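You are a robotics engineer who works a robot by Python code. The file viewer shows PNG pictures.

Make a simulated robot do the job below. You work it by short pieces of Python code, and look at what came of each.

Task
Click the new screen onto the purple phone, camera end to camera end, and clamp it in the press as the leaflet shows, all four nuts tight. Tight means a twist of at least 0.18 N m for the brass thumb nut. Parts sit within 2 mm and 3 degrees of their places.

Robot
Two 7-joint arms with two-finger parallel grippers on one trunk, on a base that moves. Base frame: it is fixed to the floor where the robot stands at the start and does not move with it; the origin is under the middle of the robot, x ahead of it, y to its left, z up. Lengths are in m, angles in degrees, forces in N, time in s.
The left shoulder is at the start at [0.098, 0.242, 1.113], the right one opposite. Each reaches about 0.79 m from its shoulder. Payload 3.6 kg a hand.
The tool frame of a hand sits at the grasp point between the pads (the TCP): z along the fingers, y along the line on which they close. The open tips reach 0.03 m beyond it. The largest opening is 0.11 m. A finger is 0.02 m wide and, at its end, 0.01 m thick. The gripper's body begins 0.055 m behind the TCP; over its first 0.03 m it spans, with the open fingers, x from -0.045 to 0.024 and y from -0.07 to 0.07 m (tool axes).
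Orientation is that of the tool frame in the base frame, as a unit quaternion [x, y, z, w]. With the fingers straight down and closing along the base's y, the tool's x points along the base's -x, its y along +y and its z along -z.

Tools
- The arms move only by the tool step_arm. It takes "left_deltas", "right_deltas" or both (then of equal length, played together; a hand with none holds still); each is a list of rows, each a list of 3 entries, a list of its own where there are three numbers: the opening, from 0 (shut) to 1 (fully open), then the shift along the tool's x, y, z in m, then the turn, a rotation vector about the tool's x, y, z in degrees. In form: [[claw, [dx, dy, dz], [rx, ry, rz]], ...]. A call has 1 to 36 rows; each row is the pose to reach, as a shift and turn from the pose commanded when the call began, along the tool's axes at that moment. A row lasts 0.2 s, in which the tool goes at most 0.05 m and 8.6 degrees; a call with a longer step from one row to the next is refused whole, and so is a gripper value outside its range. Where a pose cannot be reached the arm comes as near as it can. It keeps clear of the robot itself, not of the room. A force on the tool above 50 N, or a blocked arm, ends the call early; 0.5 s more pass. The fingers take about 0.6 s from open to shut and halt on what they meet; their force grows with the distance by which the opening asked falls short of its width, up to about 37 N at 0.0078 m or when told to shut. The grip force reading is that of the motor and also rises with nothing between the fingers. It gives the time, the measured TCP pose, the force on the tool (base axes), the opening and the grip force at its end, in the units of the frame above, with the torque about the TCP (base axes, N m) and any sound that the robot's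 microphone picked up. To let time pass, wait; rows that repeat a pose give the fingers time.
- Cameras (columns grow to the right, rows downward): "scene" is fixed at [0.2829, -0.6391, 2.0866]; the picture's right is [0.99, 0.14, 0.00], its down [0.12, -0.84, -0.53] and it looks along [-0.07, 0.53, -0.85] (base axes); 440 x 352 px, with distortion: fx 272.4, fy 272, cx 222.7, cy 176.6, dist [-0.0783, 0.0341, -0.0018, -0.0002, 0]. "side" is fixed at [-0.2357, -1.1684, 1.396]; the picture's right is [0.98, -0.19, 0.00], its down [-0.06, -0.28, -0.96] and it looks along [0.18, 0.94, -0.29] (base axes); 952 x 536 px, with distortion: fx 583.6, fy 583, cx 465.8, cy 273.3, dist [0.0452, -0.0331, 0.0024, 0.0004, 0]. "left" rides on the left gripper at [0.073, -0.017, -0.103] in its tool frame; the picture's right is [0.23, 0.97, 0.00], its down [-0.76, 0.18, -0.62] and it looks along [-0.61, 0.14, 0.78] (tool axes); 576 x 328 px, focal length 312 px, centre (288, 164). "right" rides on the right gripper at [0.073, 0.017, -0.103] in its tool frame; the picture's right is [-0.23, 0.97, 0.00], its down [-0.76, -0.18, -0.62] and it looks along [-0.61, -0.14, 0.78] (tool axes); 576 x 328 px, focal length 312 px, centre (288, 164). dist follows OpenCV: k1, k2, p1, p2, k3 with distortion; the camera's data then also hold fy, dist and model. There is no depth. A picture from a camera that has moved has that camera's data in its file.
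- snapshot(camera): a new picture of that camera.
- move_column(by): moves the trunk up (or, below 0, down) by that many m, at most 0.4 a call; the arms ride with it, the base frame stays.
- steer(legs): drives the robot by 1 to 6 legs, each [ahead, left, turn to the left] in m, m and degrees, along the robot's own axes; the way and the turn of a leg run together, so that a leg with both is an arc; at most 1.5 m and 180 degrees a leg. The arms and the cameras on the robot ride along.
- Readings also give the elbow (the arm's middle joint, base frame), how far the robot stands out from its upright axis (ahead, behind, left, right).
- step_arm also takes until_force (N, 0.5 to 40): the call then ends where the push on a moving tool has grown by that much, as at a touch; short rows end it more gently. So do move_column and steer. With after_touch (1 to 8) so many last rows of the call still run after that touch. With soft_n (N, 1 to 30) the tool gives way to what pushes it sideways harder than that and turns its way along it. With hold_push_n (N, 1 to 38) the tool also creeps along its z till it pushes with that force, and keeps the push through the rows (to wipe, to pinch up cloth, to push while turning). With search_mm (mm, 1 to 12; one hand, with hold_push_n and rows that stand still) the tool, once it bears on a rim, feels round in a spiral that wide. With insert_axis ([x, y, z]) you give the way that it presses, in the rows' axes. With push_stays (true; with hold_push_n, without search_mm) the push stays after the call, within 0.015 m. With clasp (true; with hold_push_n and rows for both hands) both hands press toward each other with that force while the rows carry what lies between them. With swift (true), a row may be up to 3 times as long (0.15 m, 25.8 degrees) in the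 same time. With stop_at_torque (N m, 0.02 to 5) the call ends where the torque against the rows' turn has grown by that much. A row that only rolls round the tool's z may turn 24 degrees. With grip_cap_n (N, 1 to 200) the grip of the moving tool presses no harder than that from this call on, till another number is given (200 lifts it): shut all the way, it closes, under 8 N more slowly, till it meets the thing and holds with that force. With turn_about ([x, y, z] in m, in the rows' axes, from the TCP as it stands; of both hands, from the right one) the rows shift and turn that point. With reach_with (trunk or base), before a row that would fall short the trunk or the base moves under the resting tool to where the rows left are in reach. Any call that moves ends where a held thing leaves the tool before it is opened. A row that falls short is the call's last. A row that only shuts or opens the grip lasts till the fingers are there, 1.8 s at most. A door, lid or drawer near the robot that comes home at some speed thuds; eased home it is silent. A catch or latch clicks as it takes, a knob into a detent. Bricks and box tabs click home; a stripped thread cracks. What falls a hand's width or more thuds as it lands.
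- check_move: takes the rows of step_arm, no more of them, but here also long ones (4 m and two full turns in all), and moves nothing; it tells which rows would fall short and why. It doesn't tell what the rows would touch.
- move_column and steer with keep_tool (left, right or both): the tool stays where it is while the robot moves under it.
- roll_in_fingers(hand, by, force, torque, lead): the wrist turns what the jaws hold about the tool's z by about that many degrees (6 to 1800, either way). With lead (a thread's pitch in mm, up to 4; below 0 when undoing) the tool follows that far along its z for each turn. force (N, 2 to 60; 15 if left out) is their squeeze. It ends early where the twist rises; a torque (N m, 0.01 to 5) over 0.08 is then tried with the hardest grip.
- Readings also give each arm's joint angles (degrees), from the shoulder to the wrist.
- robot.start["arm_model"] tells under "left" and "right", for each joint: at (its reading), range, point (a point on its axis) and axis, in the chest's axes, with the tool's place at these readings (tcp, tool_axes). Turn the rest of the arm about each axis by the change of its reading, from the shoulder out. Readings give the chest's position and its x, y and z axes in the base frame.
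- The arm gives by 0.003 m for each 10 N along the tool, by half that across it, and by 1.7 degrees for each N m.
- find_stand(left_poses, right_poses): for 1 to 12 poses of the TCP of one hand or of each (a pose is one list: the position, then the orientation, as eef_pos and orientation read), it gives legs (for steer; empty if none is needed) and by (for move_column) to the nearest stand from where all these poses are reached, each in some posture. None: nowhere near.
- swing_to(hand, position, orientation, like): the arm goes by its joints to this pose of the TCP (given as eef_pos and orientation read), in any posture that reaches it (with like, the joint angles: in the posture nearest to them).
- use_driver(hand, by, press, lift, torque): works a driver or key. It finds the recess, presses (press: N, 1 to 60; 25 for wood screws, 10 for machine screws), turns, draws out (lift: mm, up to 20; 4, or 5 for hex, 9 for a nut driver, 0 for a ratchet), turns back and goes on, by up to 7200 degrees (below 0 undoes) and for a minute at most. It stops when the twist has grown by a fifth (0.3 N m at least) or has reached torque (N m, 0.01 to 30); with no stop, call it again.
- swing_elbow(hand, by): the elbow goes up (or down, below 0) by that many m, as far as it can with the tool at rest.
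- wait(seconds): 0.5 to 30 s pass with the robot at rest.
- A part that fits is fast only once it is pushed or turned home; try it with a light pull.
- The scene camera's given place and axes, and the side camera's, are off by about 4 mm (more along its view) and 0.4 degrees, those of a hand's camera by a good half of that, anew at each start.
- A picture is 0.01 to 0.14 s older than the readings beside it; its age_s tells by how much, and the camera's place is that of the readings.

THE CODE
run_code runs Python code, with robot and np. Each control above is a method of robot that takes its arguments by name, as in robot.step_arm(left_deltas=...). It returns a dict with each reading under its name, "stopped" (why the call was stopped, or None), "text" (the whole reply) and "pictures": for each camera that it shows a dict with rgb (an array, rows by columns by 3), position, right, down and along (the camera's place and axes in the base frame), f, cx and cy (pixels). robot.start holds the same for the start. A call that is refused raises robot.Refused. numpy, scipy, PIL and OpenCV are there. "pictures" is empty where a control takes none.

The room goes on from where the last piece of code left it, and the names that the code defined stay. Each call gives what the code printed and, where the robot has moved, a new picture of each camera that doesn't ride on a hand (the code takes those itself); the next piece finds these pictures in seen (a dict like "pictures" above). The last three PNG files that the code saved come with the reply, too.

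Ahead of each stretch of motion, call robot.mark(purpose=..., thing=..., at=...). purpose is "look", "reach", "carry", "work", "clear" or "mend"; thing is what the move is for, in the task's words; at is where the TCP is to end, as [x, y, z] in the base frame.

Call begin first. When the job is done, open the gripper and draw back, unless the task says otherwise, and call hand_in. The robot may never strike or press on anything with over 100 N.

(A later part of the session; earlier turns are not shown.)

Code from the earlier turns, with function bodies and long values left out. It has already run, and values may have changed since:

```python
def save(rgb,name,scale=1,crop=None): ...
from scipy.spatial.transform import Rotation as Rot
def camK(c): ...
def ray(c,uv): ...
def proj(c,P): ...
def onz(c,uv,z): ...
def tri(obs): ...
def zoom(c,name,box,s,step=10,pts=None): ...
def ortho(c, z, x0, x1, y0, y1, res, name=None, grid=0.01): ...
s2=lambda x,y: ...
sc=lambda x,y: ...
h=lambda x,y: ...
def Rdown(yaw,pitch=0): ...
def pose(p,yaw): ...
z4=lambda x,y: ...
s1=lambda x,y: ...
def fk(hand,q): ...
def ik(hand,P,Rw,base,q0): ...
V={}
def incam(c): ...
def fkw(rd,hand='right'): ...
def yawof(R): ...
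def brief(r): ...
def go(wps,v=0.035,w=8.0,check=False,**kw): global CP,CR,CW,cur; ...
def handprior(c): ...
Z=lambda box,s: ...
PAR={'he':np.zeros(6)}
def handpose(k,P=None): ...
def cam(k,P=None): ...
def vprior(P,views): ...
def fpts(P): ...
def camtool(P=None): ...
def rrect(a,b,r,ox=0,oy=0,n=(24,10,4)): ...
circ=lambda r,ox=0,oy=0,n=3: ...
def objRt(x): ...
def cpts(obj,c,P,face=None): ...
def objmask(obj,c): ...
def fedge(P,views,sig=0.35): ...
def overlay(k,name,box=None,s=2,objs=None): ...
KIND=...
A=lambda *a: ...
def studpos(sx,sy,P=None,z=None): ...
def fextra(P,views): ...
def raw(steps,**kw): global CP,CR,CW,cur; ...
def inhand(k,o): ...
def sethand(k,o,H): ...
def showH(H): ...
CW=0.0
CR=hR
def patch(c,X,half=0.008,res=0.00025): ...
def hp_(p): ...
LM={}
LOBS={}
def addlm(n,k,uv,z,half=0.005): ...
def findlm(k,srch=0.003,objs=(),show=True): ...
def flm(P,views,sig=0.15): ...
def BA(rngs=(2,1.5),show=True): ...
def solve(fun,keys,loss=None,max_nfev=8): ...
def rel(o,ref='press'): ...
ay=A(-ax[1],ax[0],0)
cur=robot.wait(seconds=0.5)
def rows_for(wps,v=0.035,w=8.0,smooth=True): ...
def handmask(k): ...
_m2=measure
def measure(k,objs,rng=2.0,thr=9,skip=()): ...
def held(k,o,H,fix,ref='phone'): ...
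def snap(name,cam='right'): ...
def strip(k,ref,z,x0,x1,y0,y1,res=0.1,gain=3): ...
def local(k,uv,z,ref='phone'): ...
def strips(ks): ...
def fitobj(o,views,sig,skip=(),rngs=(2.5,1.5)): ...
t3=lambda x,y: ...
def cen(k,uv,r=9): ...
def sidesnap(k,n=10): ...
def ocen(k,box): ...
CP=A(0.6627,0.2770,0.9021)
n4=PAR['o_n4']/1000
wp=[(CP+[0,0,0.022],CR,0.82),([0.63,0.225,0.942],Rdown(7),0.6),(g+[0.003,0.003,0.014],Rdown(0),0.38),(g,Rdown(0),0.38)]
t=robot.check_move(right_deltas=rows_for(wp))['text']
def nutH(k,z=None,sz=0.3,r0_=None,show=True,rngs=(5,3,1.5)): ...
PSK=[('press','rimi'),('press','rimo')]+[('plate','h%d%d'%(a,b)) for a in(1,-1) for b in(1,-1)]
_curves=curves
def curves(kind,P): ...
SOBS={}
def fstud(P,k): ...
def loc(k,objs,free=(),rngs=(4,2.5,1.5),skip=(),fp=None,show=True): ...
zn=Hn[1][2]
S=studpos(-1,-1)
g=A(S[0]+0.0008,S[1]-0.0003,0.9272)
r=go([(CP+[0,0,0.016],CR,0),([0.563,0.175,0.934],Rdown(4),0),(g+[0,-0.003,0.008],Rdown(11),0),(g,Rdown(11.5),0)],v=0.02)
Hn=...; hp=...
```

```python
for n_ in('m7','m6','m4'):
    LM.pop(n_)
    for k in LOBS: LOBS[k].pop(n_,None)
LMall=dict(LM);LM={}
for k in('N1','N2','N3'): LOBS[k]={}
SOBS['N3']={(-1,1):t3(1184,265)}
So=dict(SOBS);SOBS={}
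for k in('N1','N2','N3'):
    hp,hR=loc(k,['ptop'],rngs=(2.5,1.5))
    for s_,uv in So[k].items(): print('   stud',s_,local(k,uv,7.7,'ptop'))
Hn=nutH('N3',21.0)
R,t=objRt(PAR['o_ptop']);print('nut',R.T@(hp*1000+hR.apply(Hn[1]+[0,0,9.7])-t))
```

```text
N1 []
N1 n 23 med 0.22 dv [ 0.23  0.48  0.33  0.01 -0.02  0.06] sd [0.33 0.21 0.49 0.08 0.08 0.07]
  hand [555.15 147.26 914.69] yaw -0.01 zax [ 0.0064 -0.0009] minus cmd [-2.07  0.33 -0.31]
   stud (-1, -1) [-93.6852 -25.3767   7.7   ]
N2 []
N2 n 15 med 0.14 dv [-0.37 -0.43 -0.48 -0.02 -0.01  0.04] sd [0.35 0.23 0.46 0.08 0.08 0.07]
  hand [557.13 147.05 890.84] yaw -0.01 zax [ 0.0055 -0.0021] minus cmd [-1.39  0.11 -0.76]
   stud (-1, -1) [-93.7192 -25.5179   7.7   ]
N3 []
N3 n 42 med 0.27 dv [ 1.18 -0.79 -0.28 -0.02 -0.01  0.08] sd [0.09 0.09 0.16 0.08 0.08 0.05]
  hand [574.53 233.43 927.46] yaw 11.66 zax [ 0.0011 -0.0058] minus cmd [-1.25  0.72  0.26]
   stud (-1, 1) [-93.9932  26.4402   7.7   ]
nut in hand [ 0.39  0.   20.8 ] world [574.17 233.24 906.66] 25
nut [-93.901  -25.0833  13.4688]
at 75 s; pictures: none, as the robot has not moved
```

```python
p=CP-ay*0.0003
robot.mark(purpose='carry',thing='brass thumb nut',at=[S[0],S[1],0.921])
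zs=list(np.arange(0.9255,0.9145,-0.001))
r=raw([(A(p[0],p[1],z),CR,0) for z in zs],until_force=3)
def nutview(k,zn,held=True):
    c=snap(k)
    if held: c['held']=('n4',(np.diag([-1.,1,-1]),A(0.3,0,zn)))
    hp,hR=loc(k,['ptop'],rngs=(5,2.5,1.5));Hn=nutH(k,zn)
    R,t=objRt(PAR['o_ptop']);d=R.T@(hp*1000+hR.apply(Hn[1]+[0,0,9.7])-t);print('nut bottom in plate',np.round(d,2))
    overlay(k,'r.png',(0,0,576,260),3,['ptop','_n'])
    c=snap('S1','side');c['rgb']=np.clip(c['rgb']*1.6,0,255);zoom(c,'z.png',(630,255,730,310),14)
    return hp,hR,d
hp,hR,d=nutview('N4',20.9)
```

```text
STOPPED: commanded pose needs resync
t 76.2 stop stopped in row 5 (right hand): the force on the tool changed by as much as was asked; the commanded pose now lies on the row's line, as far along as the tool got pos [0.5747, 0.2332, 0.9227] fk [0.5738 0.2331 0.9242] cmd [0.5758 0.2324 0.9145] yaw 11.59 zax [ 0.0006 -0.006 ]
  F [0.6, -1.3, -0.4] T [-0.01, -0.01, -0.03] w 0.025 gf 17.4 q [113.9, 9.1, -99.6, 115.4, -111.3, 94.0, -114.9] chest [0.2906, 0.2151, 1.1168] [-0.23, 0.534]
  >> right joints allow a turn about the tool's z of: [320.0, -60.0]
  >> stopped in row 5 (right hand): the force on the tool changed by as much as was asked; the commanded pose now lies on the row's line, as far along as the tool got
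N4 []
N4 n 40 med 0.24 dv [-0.14 -0.42 -0.36  0.02  0.01  0.01] sd [0.09 0.09 0.16 0.08 0.08 0.05]
  hand [574.04 233.07 923.22] yaw 11.58 zax [ 0.0008 -0.0054] minus cmd [-1.81  0.65  8.72]
nut in hand [ 0.43  0.03 20.7 ] world [573.63 232.91 902.53] 25
nut bottom in plate [-94.5  -25.29   9.33]
at 76 s; pictures: scene, side, r.png, z.png
```

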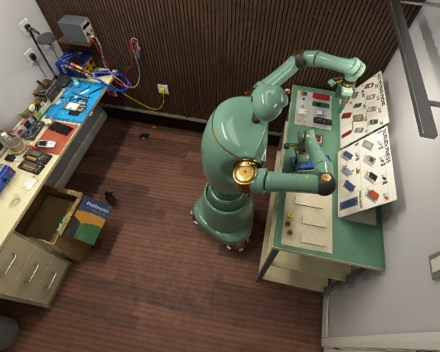

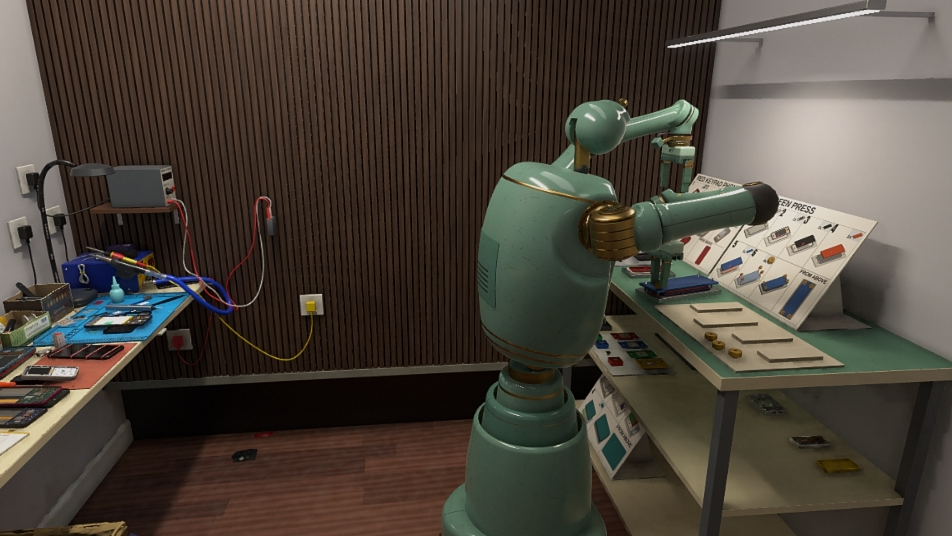

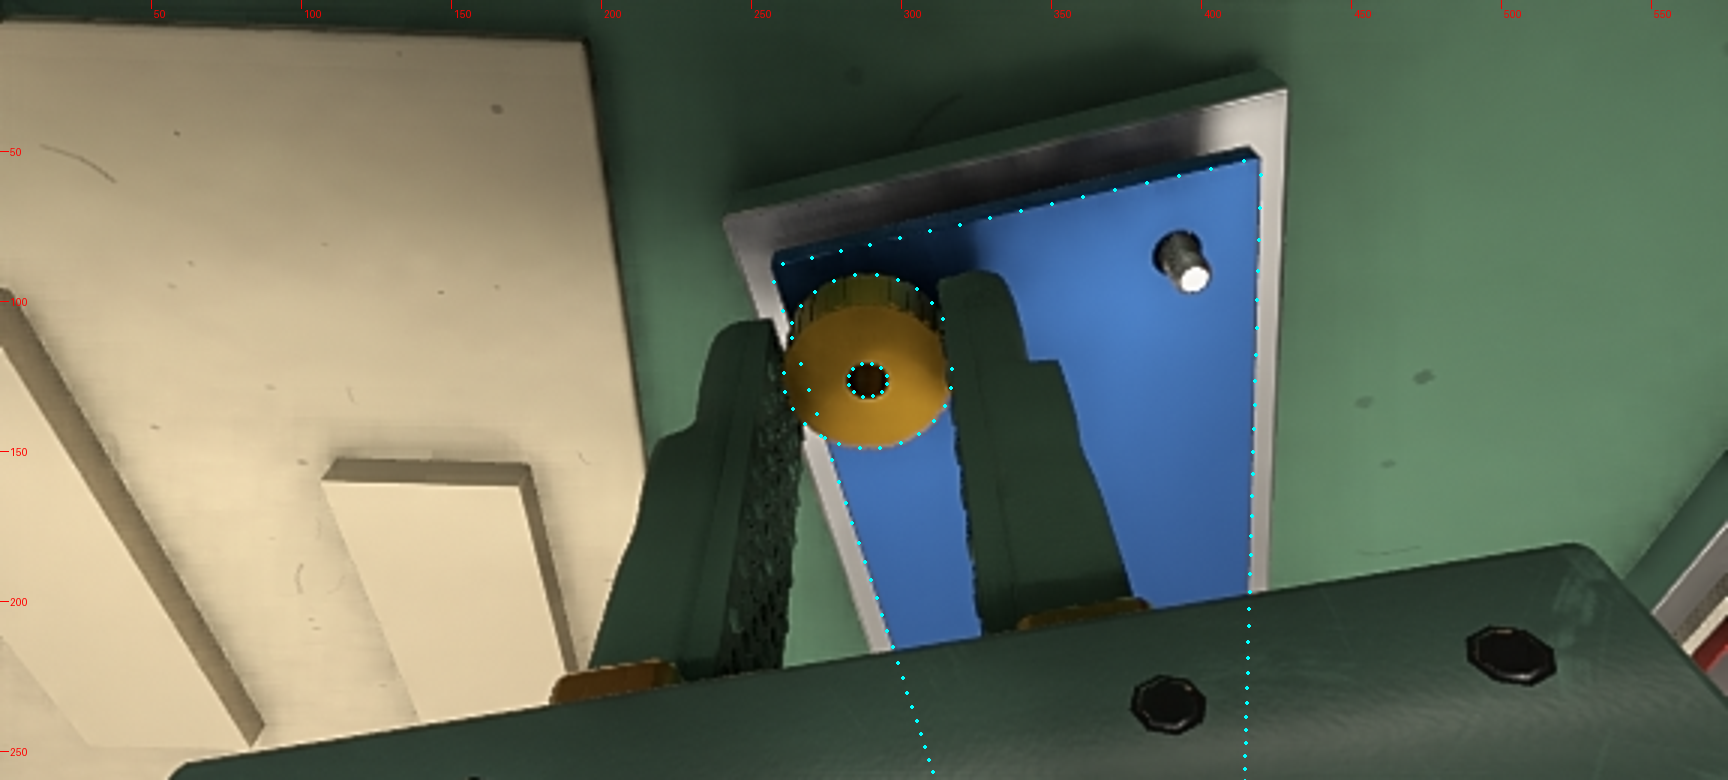

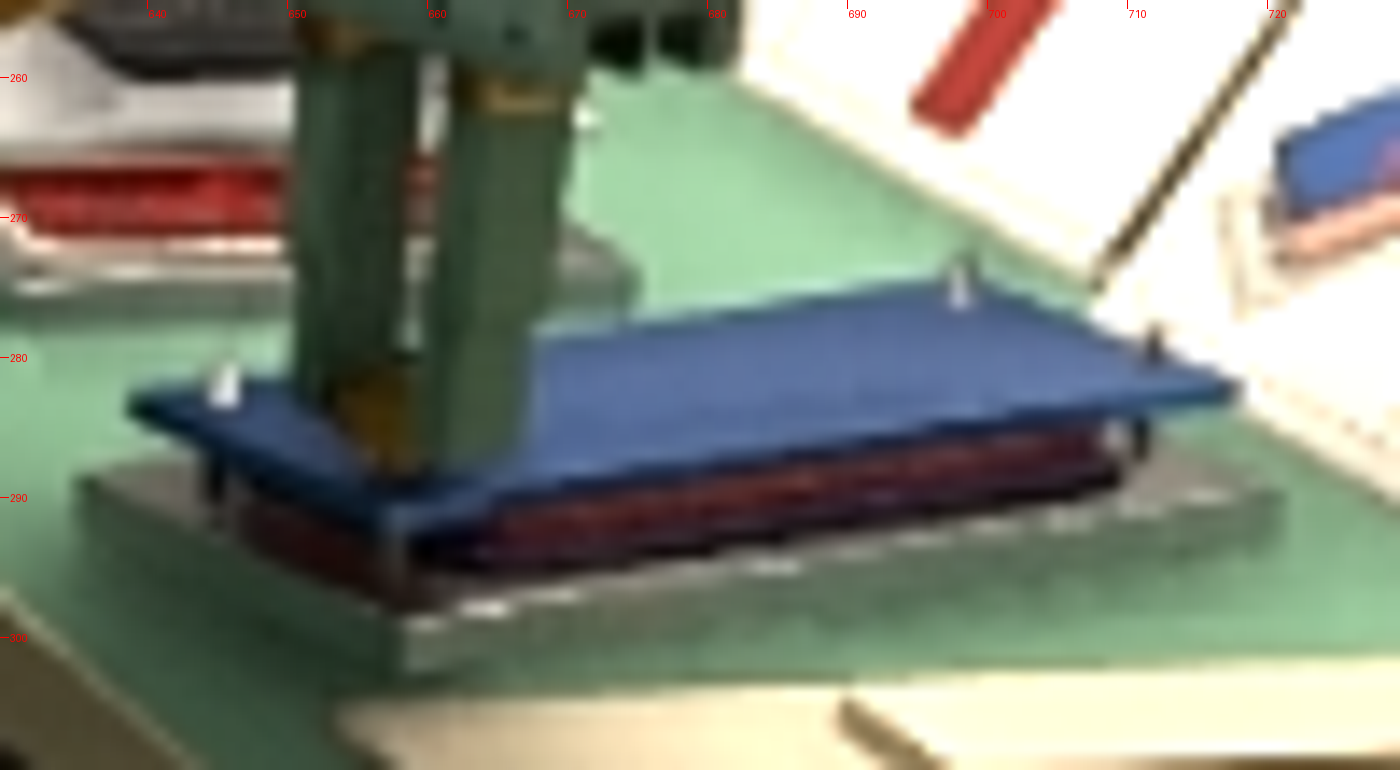

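```python
CP=A(p[0],p[1],0.9232)
def turn(deg,step=24,**kw):
    global cur,CR
    n=int(np.ceil(abs(deg)/step));rows=[[CW,[0,0,0],[0,0,deg*(i+1)/n]] for i in range(n)]
    cur=robot.step_arm(right_deltas=rows,**kw);CR=CR*Rot.from_rotvec([0,0,deg],degrees=True);brief(cur);return cur
robot.mark(purpose='work',thing='brass thumb nut',at=[S[0],S[1],0.92])
turn(144,hold_push_n=4,stop_at_torque=0.15)
hp,hR,d=nutview('N5',20.9)
```

```text
t 77.9 stop None pos [0.5743, 0.233, 0.9222] fk [0.5732 0.233  0.9237] cmd [0.5758 0.2324 0.9232] yaw -132.71 zax [ 0.0061 -0.0039]
  F [-1.8, -0.9, 3.8] T [-0.04, 0.11, 0.05] w 0.025 gf 16.9 q [100.8, 10.0, -88.3, 115.6, -128.2, 112.8, 21.5] chest [0.2901, 0.215, 1.1169] [-0.23, 0.534]
  >> right joints allow a turn about the tool's z of: [170.0, -200.0]
N5 []
N5 n 22 med 0.66 dv [-0.86 -0.26 -0.36  0.    0.03  0.06] sd [0.17 0.08 0.17 0.08 0.08 0.07]
  hand [572.57 232.84 922.33] yaw -132.67 zax [ 0.0052 -0.004 ] minus cmd [-3.27  0.42 -0.87]
nut in hand [ 0.4   0.11 20.46] world [573.03 232.98 901.87] 25
nut bottom in plate [-95.03 -25.09   8.67]
at 78 s; pictures: scene, side, r.png, z.png
```

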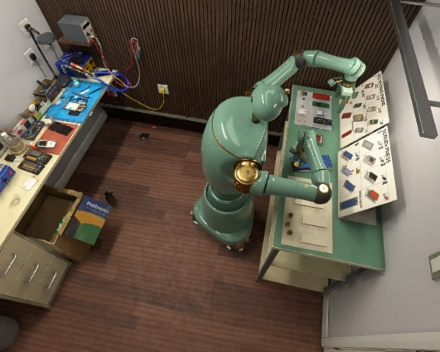

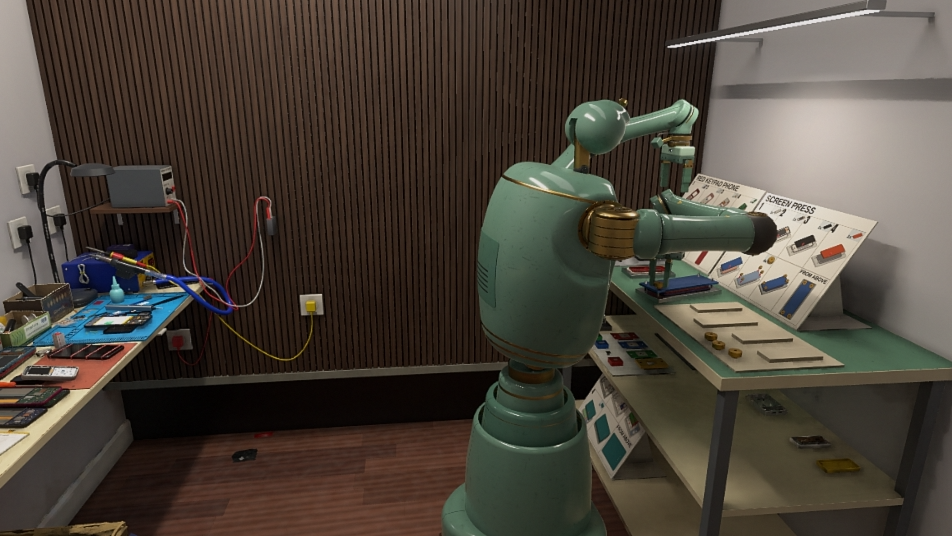

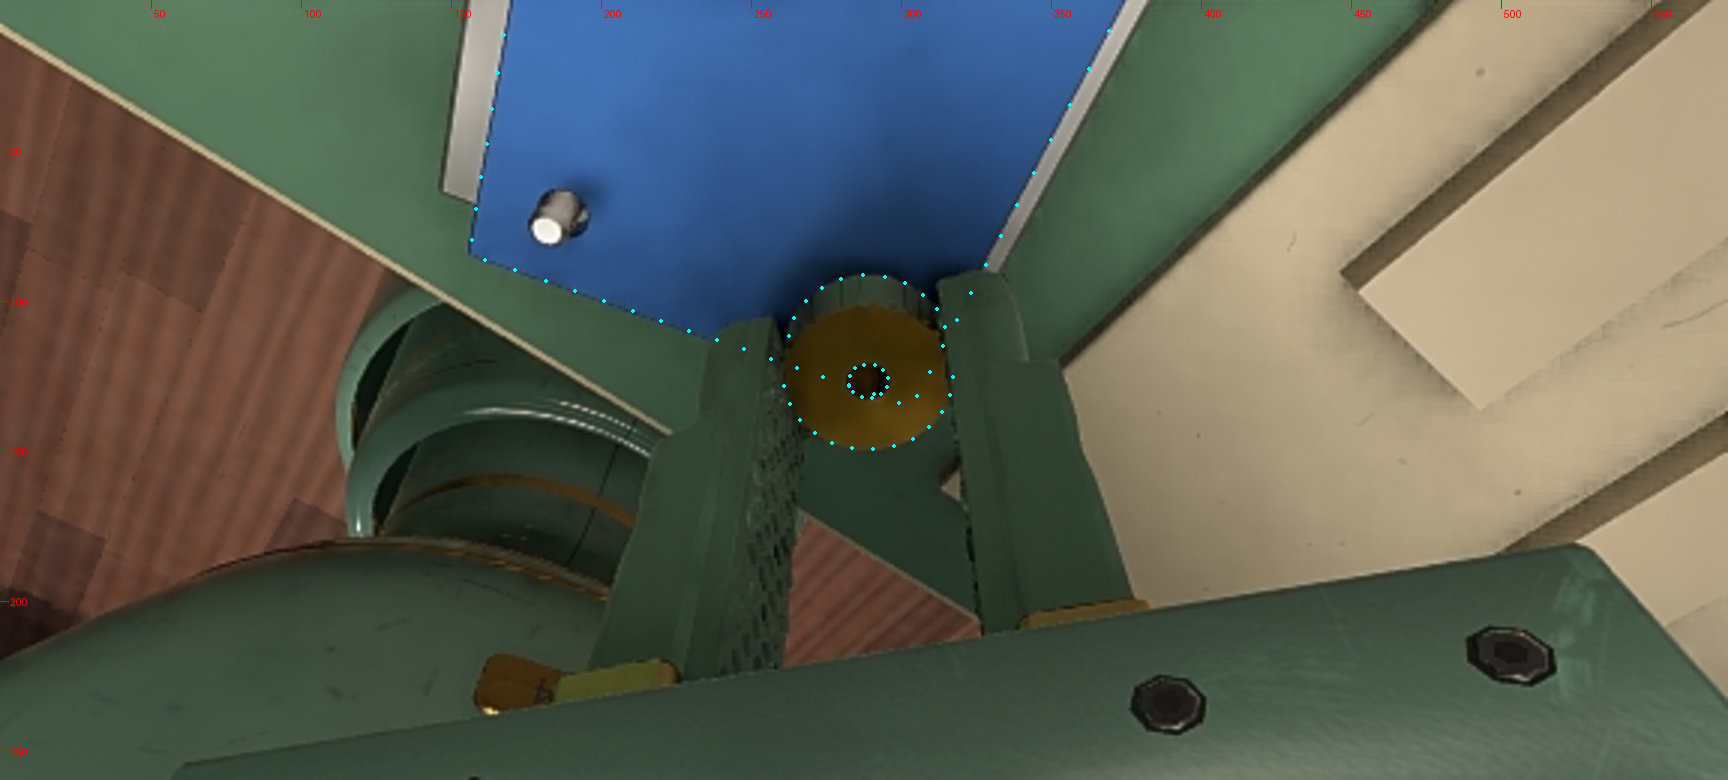

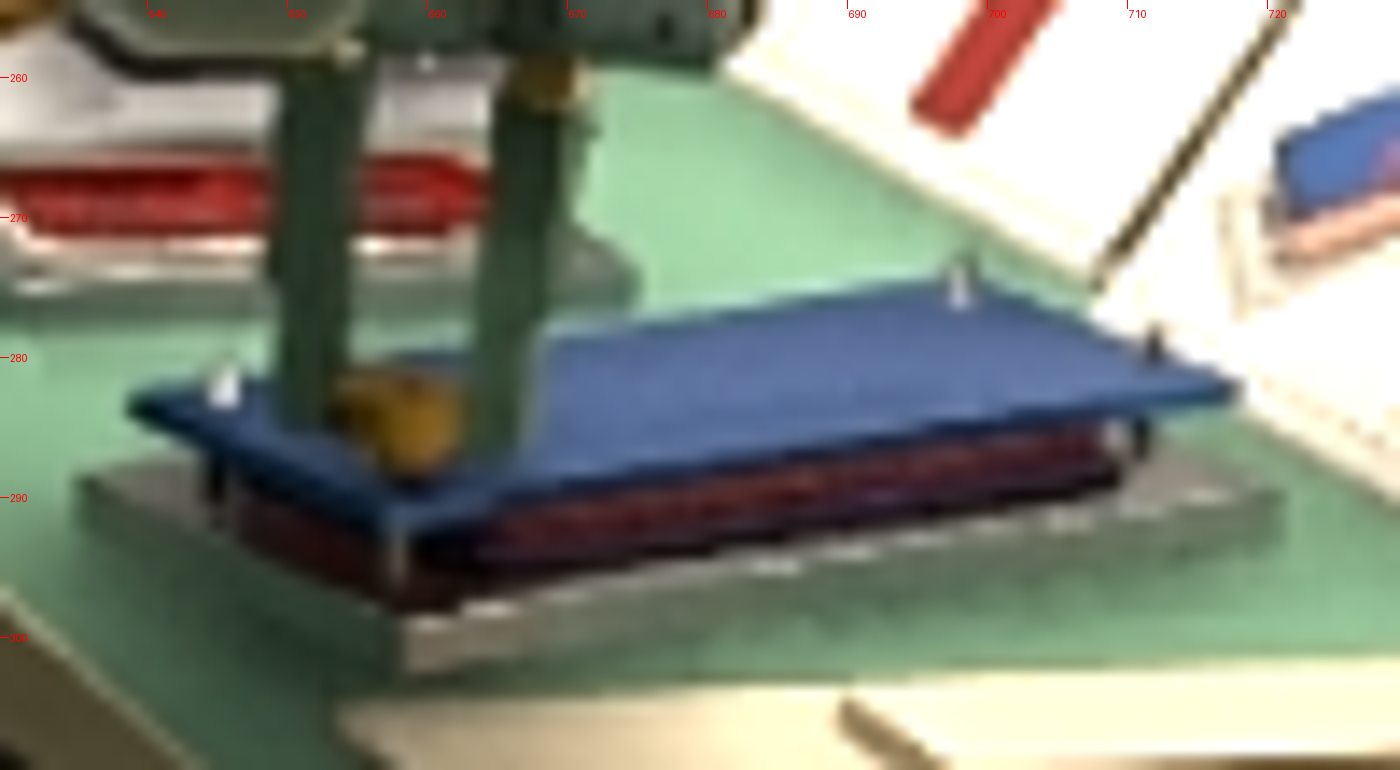

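```python
print('neighbour stud',local('N5',t3(547,229),7.7,'ptop'),local('N4',t3(1193,278),7.7,'ptop'))
robot.mark(purpose='work',thing='brass thumb nut',at=[S[0],S[1],0.92])
cur=robot.roll_in_fingers(hand='right',by=720,force=15,torque=0.06,lead=1.0);brief(cur)
CR=Rot.from_quat(cur['right_orientation']);CW=cur['right_grip_width']/0.11
hp,hR,d=nutview('N6',20.0)
```

```text
neighbour stud [-94.7186  26.7796   7.7   ] [-94.217   26.4939   7.7   ]
t 108.6 stop None pos [0.5747, 0.2313, 0.9196] fk [0.5739 0.2311 0.9221] cmd [0.5758 0.2324 0.9232] yaw -133.33 zax [ 0.004  -0.0092]
  F [0.5, -0.1, 0.1] T [-0.02, 0.03, -0.01] w 0.0394 gf 0.0 q [111.9, 9.7, -98.3, 115.7, -113.8, 96.4, 29.2] chest [0.2904, 0.2152, 1.1169] [-0.23, 0.533]
  >> right_mean force: [0.64, -0.01, -0.67]
  >> fingers rolled: 720.0
  >> strokes: 6
N6 []
N6 n 23 med 0.68 dv [-0.43  1.77  0.51  0.02 -0.   -0.1 ] sd [0.17 0.08 0.16 0.08 0.08 0.07]
  hand [573.98 233.07 921.7 ] yaw -133.49 zax [ 0.0034 -0.0068] minus cmd [-1.86  0.65 -1.5 ]
nut in hand [ 0.77  0.66 20.14] world [575.06 233.03 901.56] 35
nut bottom in plate [-93.05 -25.48   8.37]
at 109 s; pictures: scene, side, r.png, z.png
```

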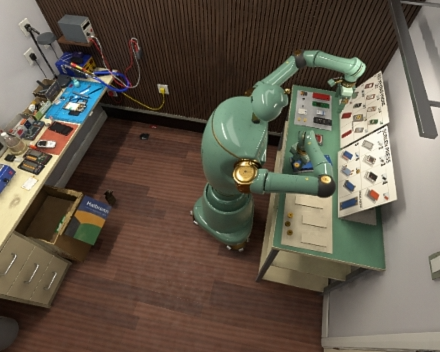

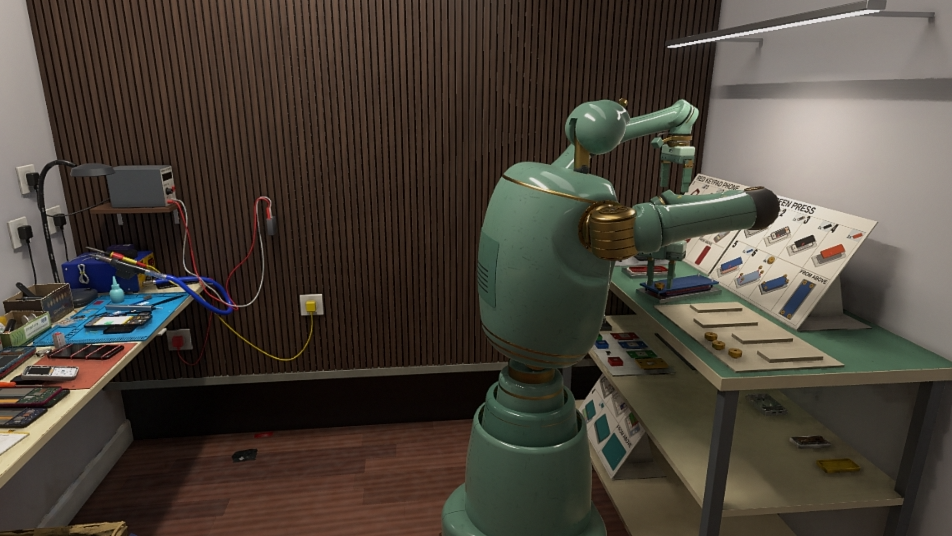

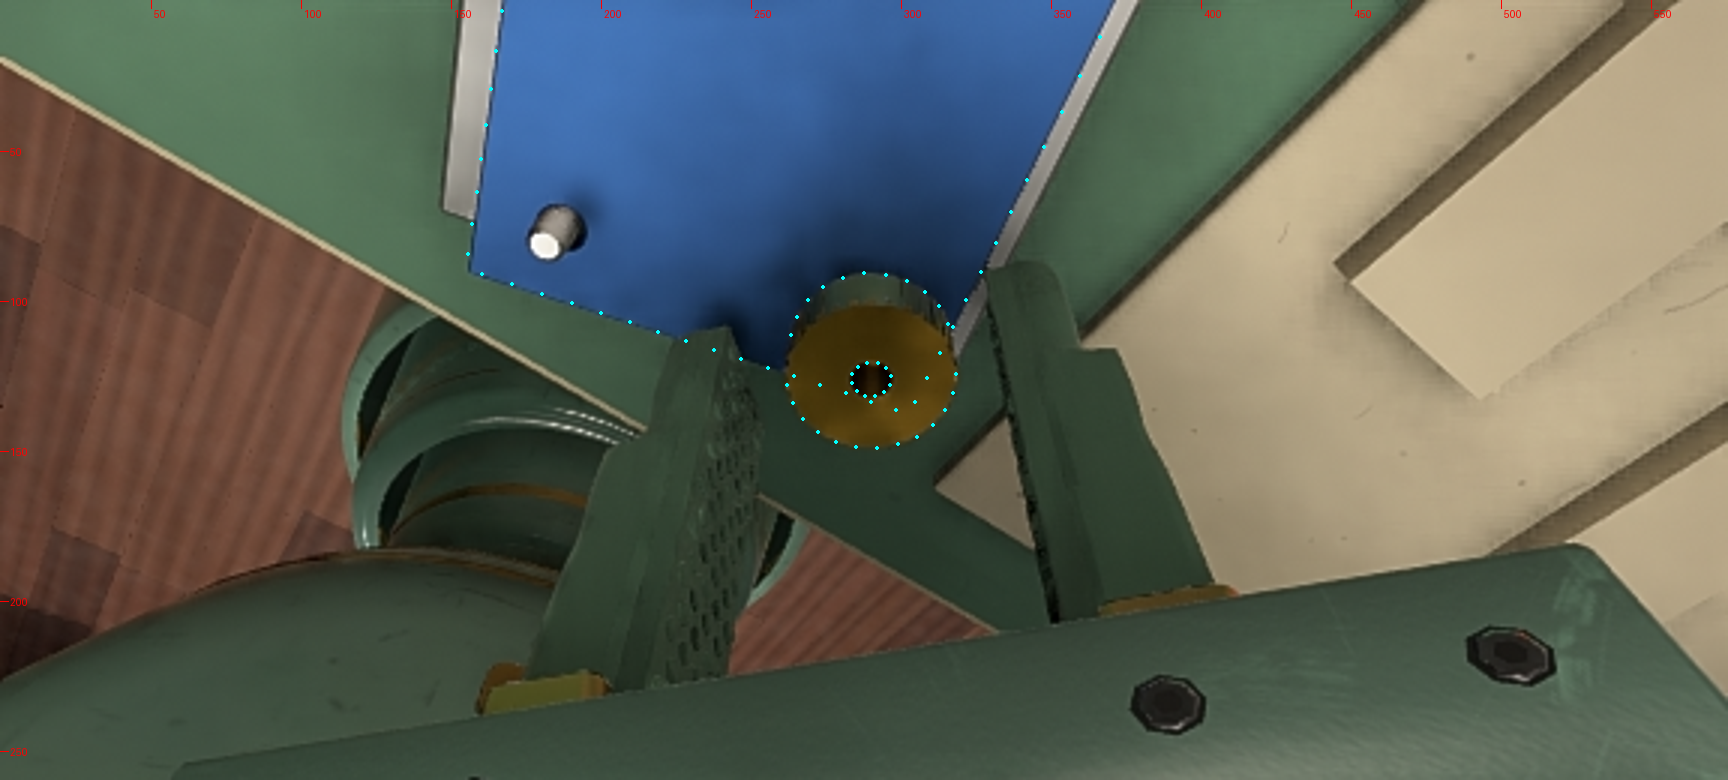

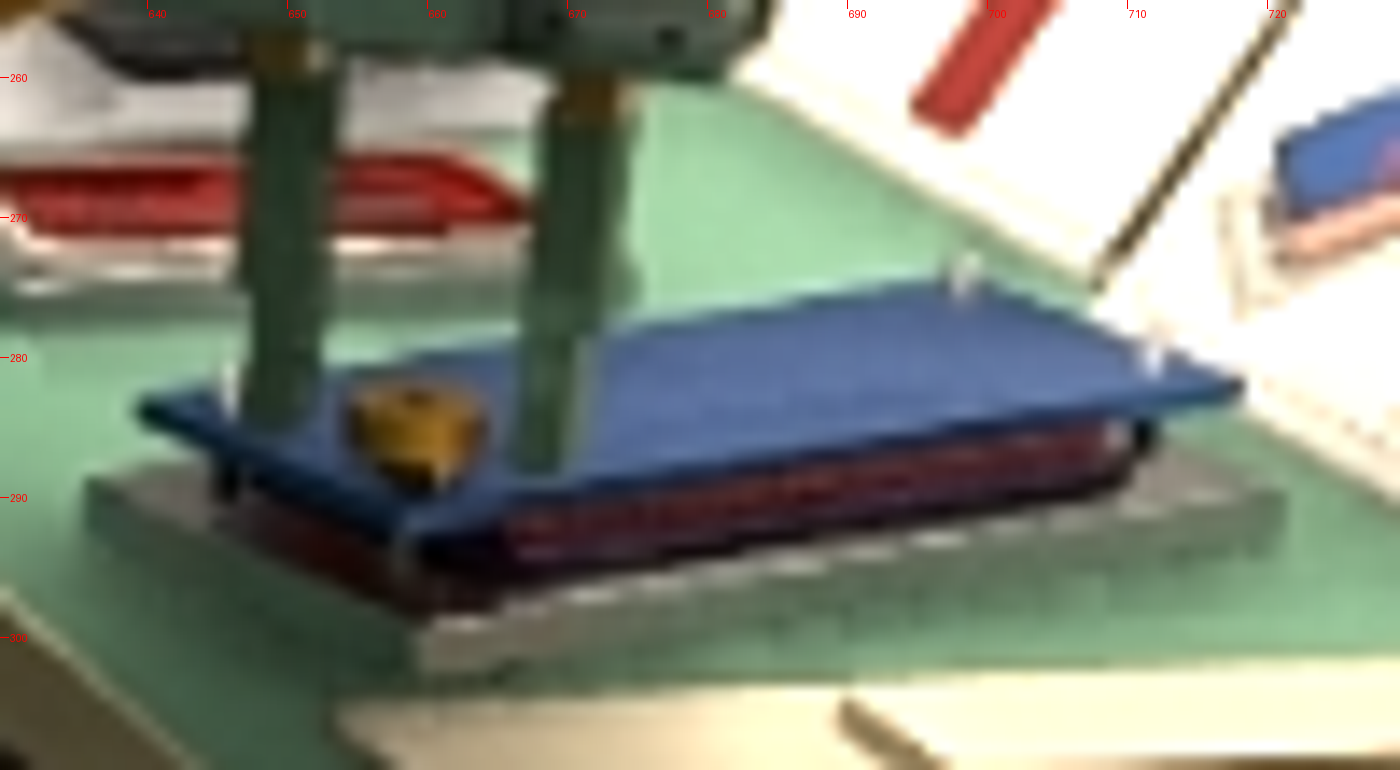

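```python
LM=dict(LMall)
STL={(-1,-1):A(-93.9,-25.5),(-1,1):A(-94.05,26.45),(1,-1):A(95.9,-25.5),(1,1):A(95.8,26.45)}
def stud(s_,z=7.7):
    R,t=objRt(PAR['o_ptop']);return (R@np.r_[STL[s_],z]+t)/1000
def nutz(k,s_):
    """height of the nut's top over the plate, taking it to lie on the stud's axis"""
    c=cam(k);p_=np.array(c['position']);v=PAR['o__n']/1000-p_;S_=stud(s_,0)
    a=v[:2]@(S_[:2]-p_[:2])/(v[:2]@v[:2]);X=p_+a*v;print('nut top over plate %.2f, miss %.2f'%((X[2]-S_[2])*1000,np.linalg.norm(X[:2]-S_[:2])*1000))
o0=PAR['o_ptop'].copy()
for k,uv in(('N4',(1193,278)),('N5',(547,229)),('N6',(545,244))):
    PAR['v_'+k]=np.zeros(6)
    hp,hR=loc(k,[],['ptop'],rngs=(8,5,2.5,1.5),fp=A(5,5,.1,2));Hn=nutH(k,20.5);nutz(k,(-1,-1));print('neighbour stud',local(k,t3(*uv),7.7,'ptop'))
overlay('N6','r.png',(0,0,576,260),3,['ptop','_n','mat'])
c=sidesnap('S3');c['rgb']=np.clip(c['rgb']*1.8,0,255);zoom(c,'z.png',(635,272,685,302),28)
```

```text
N4 [('t1', 1.0, [-0.03, -0.09]), ('t2', 0.99, [0.01, -0.01]), ('t3', 0.98, [-0.01, 0.03]), ('m1', 0.88, [-0.09, -0.0]), ('m3', 0.91, [0.28, 0.02]), ('m5', 0.77, [-0.09, 0.04])]
N4 n 40 med 0.44 dv [ 0.37 -0.12 -0.07  0.01  0.   -0.09] sd [0.11 0.16 0.09 0.05 0.07 0.04]
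  hand [574.54 233.38 923.52] yaw 11.47 zax [ 0.0009 -0.0056] minus cmd [-1.3   0.96  9.02]
   o_ptop [661.79 276.8  883.58  11.47] [0.11 0.12 0.09 0.08]
nut in hand [ 0.6   0.06 20.4 ] world [573.96 233.21 903.12] 25
nut top over plate 18.14, miss 0.04
neighbour stud [-94.206   26.4919   7.7   ]
N5 [('m1', 0.75, [-0.47, 0.32]), ('m2', 0.87, [0.04, 0.01])]
N5 n 22 med 0.18 dv [ 1.7   0.28 -0.27  0.04 -0.01  0.03] sd [0.15 0.26 0.23 0.08 0.08 0.08]
  hand [575.13 233.39 922.43] yaw -132.70 zax [ 0.006  -0.0033] minus cmd [-0.71  0.97 -0.77]
   o_ptop [663.71 276.81 883.55  11.28] [0.24 0.25 0.1  0.21]
nut in hand [ 0.57  0.14 20.18] world [575.74 233.64 902.25] 25
nut top over plate 19.66, miss 0.66
neighbour stud [-94.8144  26.6376   7.7   ]
N6 [('m1', 0.82, [-0.5, -0.3]), ('m2', 0.89, [0.04, -0.02])]
N6 n 24 med 0.23 dv [ 1.32 -0.86  0.14  0.01 -0.    0.02] sd [0.15 0.22 0.19 0.08 0.08 0.08]
  hand [575.73 230.45 921.34] yaw -133.38 zax [ 0.0034 -0.007 ] minus cmd [-0.11 -1.97 -1.86]
   o_ptop [663.12 275.1  883.54  12.4 ] [0.22 0.22 0.1  0.17]
nut in hand [ 0.59  0.62 20.44] world [576.67 230.31 900.9 ] 35
nut top over plate 17.41, miss 0.36
neighbour stud [-94.688   26.6232   7.7   ]
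at 109 s; pictures: r.png, z.png
```

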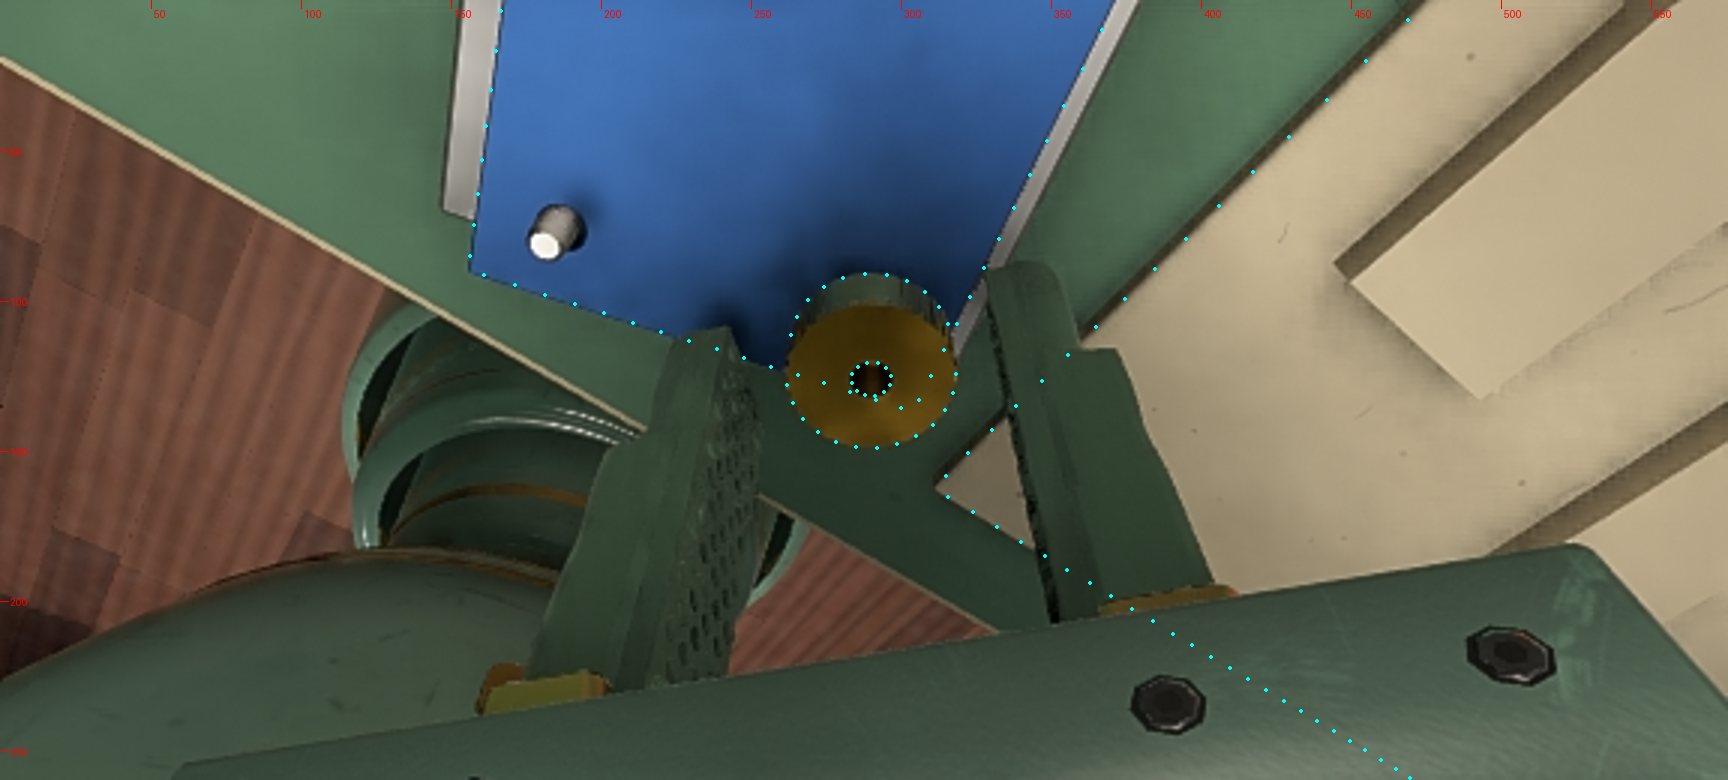

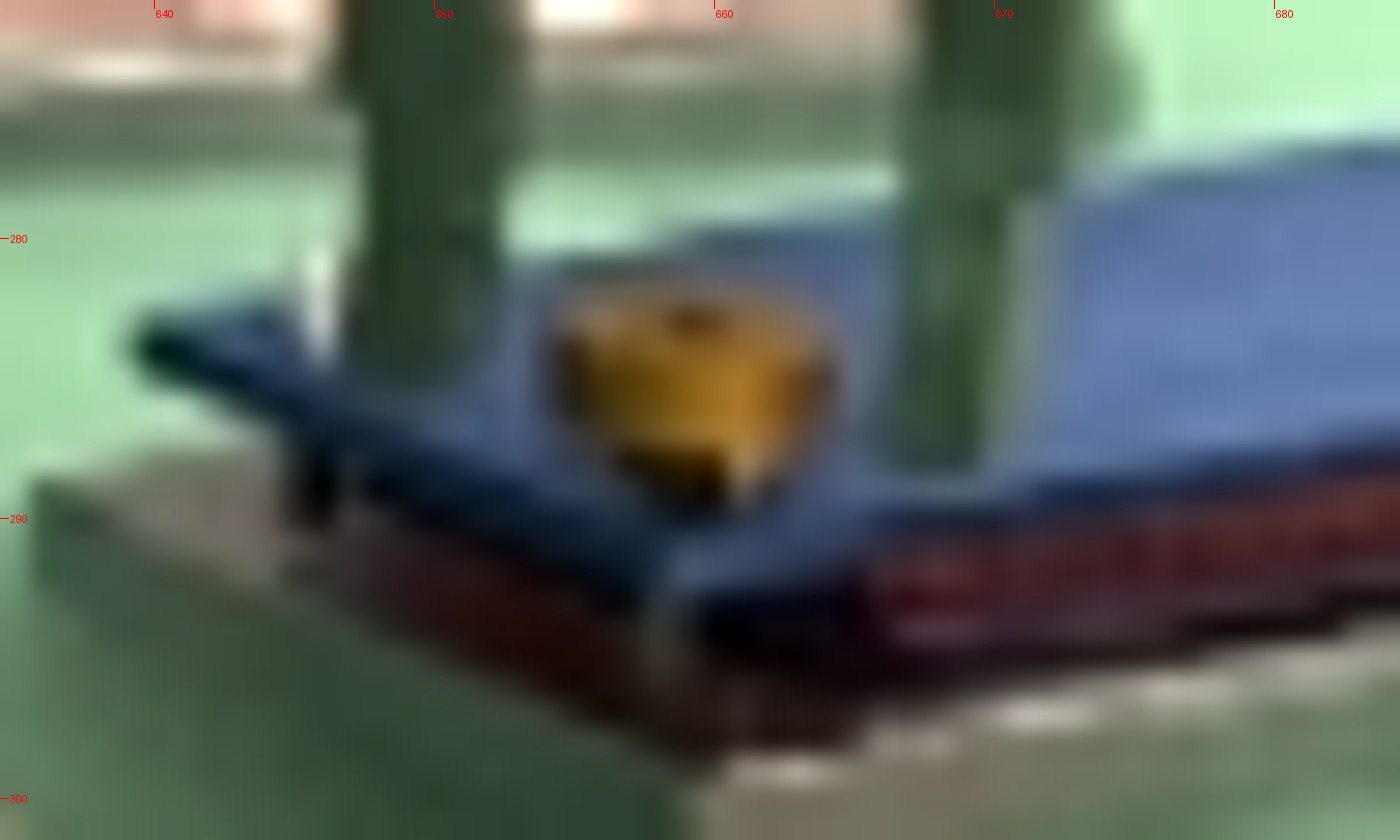

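```python
def resync():
    global CP,CR,CW
    p_,R_=fkw(cur);CP=(2*p_+np.array(cur['right_eef_pos']))/3;CR=Rot.concatenate([Rot.from_quat(cur['right_orientation']),Rot.from_matrix(R_)]).mean()
def stroke(deg,step=22,shift=(0,0),lead=1.0,close=True,**kw):
    global cur,CR,CP,CW
    n=int(np.ceil(abs(deg)/step));sx_,sy_=shift[0]*1e-3,shift[1]*1e-3
    rows=([[CW,[sx_,sy_,0],[0,0,0]]] if any(shift) else [])+([[0,[sx_,sy_,0],[0,0,0]]] if close else [])
    rows+=[[0,[sx_,sy_,lead*1e-3*deg/360*(i+1)/n],[0,0,deg*(i+1)/n]] for i in range(n)]
    y0=yawof(Rot.from_quat(cur['right_orientation']))
    cur=robot.step_arm(right_deltas=rows,**kw);CW=0.0
    CP=CP+CR.apply(rows[-1][1]);CR=CR*Rot.from_rotvec([0,0,deg],degrees=True);brief(cur)
    if cur['stopped']: resync()
    print('  turned',(y0-yawof(Rot.from_quat(cur['right_orientation'])))%360)
    return cur
def farend():
    c=sidesnap('S3',6);a=c['rgb'];out=[]
    for u0,u1,v0,v1 in((700,717,272,290),(664,680,276,295)):
        w=np.clip(a[v0:v1,u0:u1,2]-a[v0:v1,u0:u1,1]-6,0,14);out.append((w.sum(1)*np.arange(v0,v1)).sum()/w.sum())
    c=dict(c,rgb=np.clip(a*1.6,0,255));zoom(c,'z.png',(630,255,730,310),14);print('plate rows far, near',np.round(out,2))
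def nutview(k,s_,zn=20.5,held=True):
    c=snap(k)
    if held: c['held']=('n4',(np.diag([-1.,1,-1]),A(0.3,0,zn)))
    hp,hR=loc(k,[],['ptop'],rngs=(8,5,2.5,1.5),fp=A(5,5,.1,2));Hn=nutH(k,zn);nutz(k,s_)
    overlay(k,'r.png',(0,0,576,260),3,['ptop','_n']);farend()
    return hp,hR,Hn
resync();farend()
robot.mark(purpose='work',thing='brass thumb nut',at=CP.tolist())
stroke(150,shift=(0.1,0.5),grip_cap_n=15,stop_at_torque=0.08)
hp,hR,Hn=nutview('N7',(-1,-1))
```

```text
plate rows far, near [281.29 284.59]
t 111.6 stop None pos [0.5763, 0.2296, 0.9208] fk [0.5749 0.2301 0.9215] cmd [0.5746 0.2309 0.9209] yaw 76.51 zax [-0.0017 -0.014 ]
  F [-1.7, -3.8, 0.4] T [-0.14, 0.06, 0.03] w 0.0238 gf 13.6 q [95.7, 10.0, -84.2, 115.3, -135.3, 120.8, 167.0] chest [0.2903, 0.2148, 1.1169] [-0.23, 0.533]
  >> right joints allow a turn about the tool's z of: [20.0, -350.0]
  turned 150.1536749594656
N7 [('t7', 0.94, [-0.01, -0.35]), ('m1', 0.84, [-0.63, -0.05]), ('m2', 0.9, [-0.06, 0.1])]
N7 n 34 med 0.25 dv [ 1.11 -0.1   0.14  0.    0.01  0.14] sd [0.19 0.13 0.28 0.07 0.07 0.06]
  hand [576.35 230.14 921.23] yaw 76.68 zax [-0.0021 -0.0125] minus cmd [ 1.76 -0.72  0.34]
   o_ptop [663.16 274.77 883.54  12.1 ] [0.22 0.12 0.1  0.07]
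nut in hand [ 0.49  0.15 20.25] world [576.05 229.44 900.99] 24
nut top over plate 15.94, miss 0.25
plate rows far, near [281.41 284.62]
at 112 s; pictures: scene, side, r.png, z.png
```

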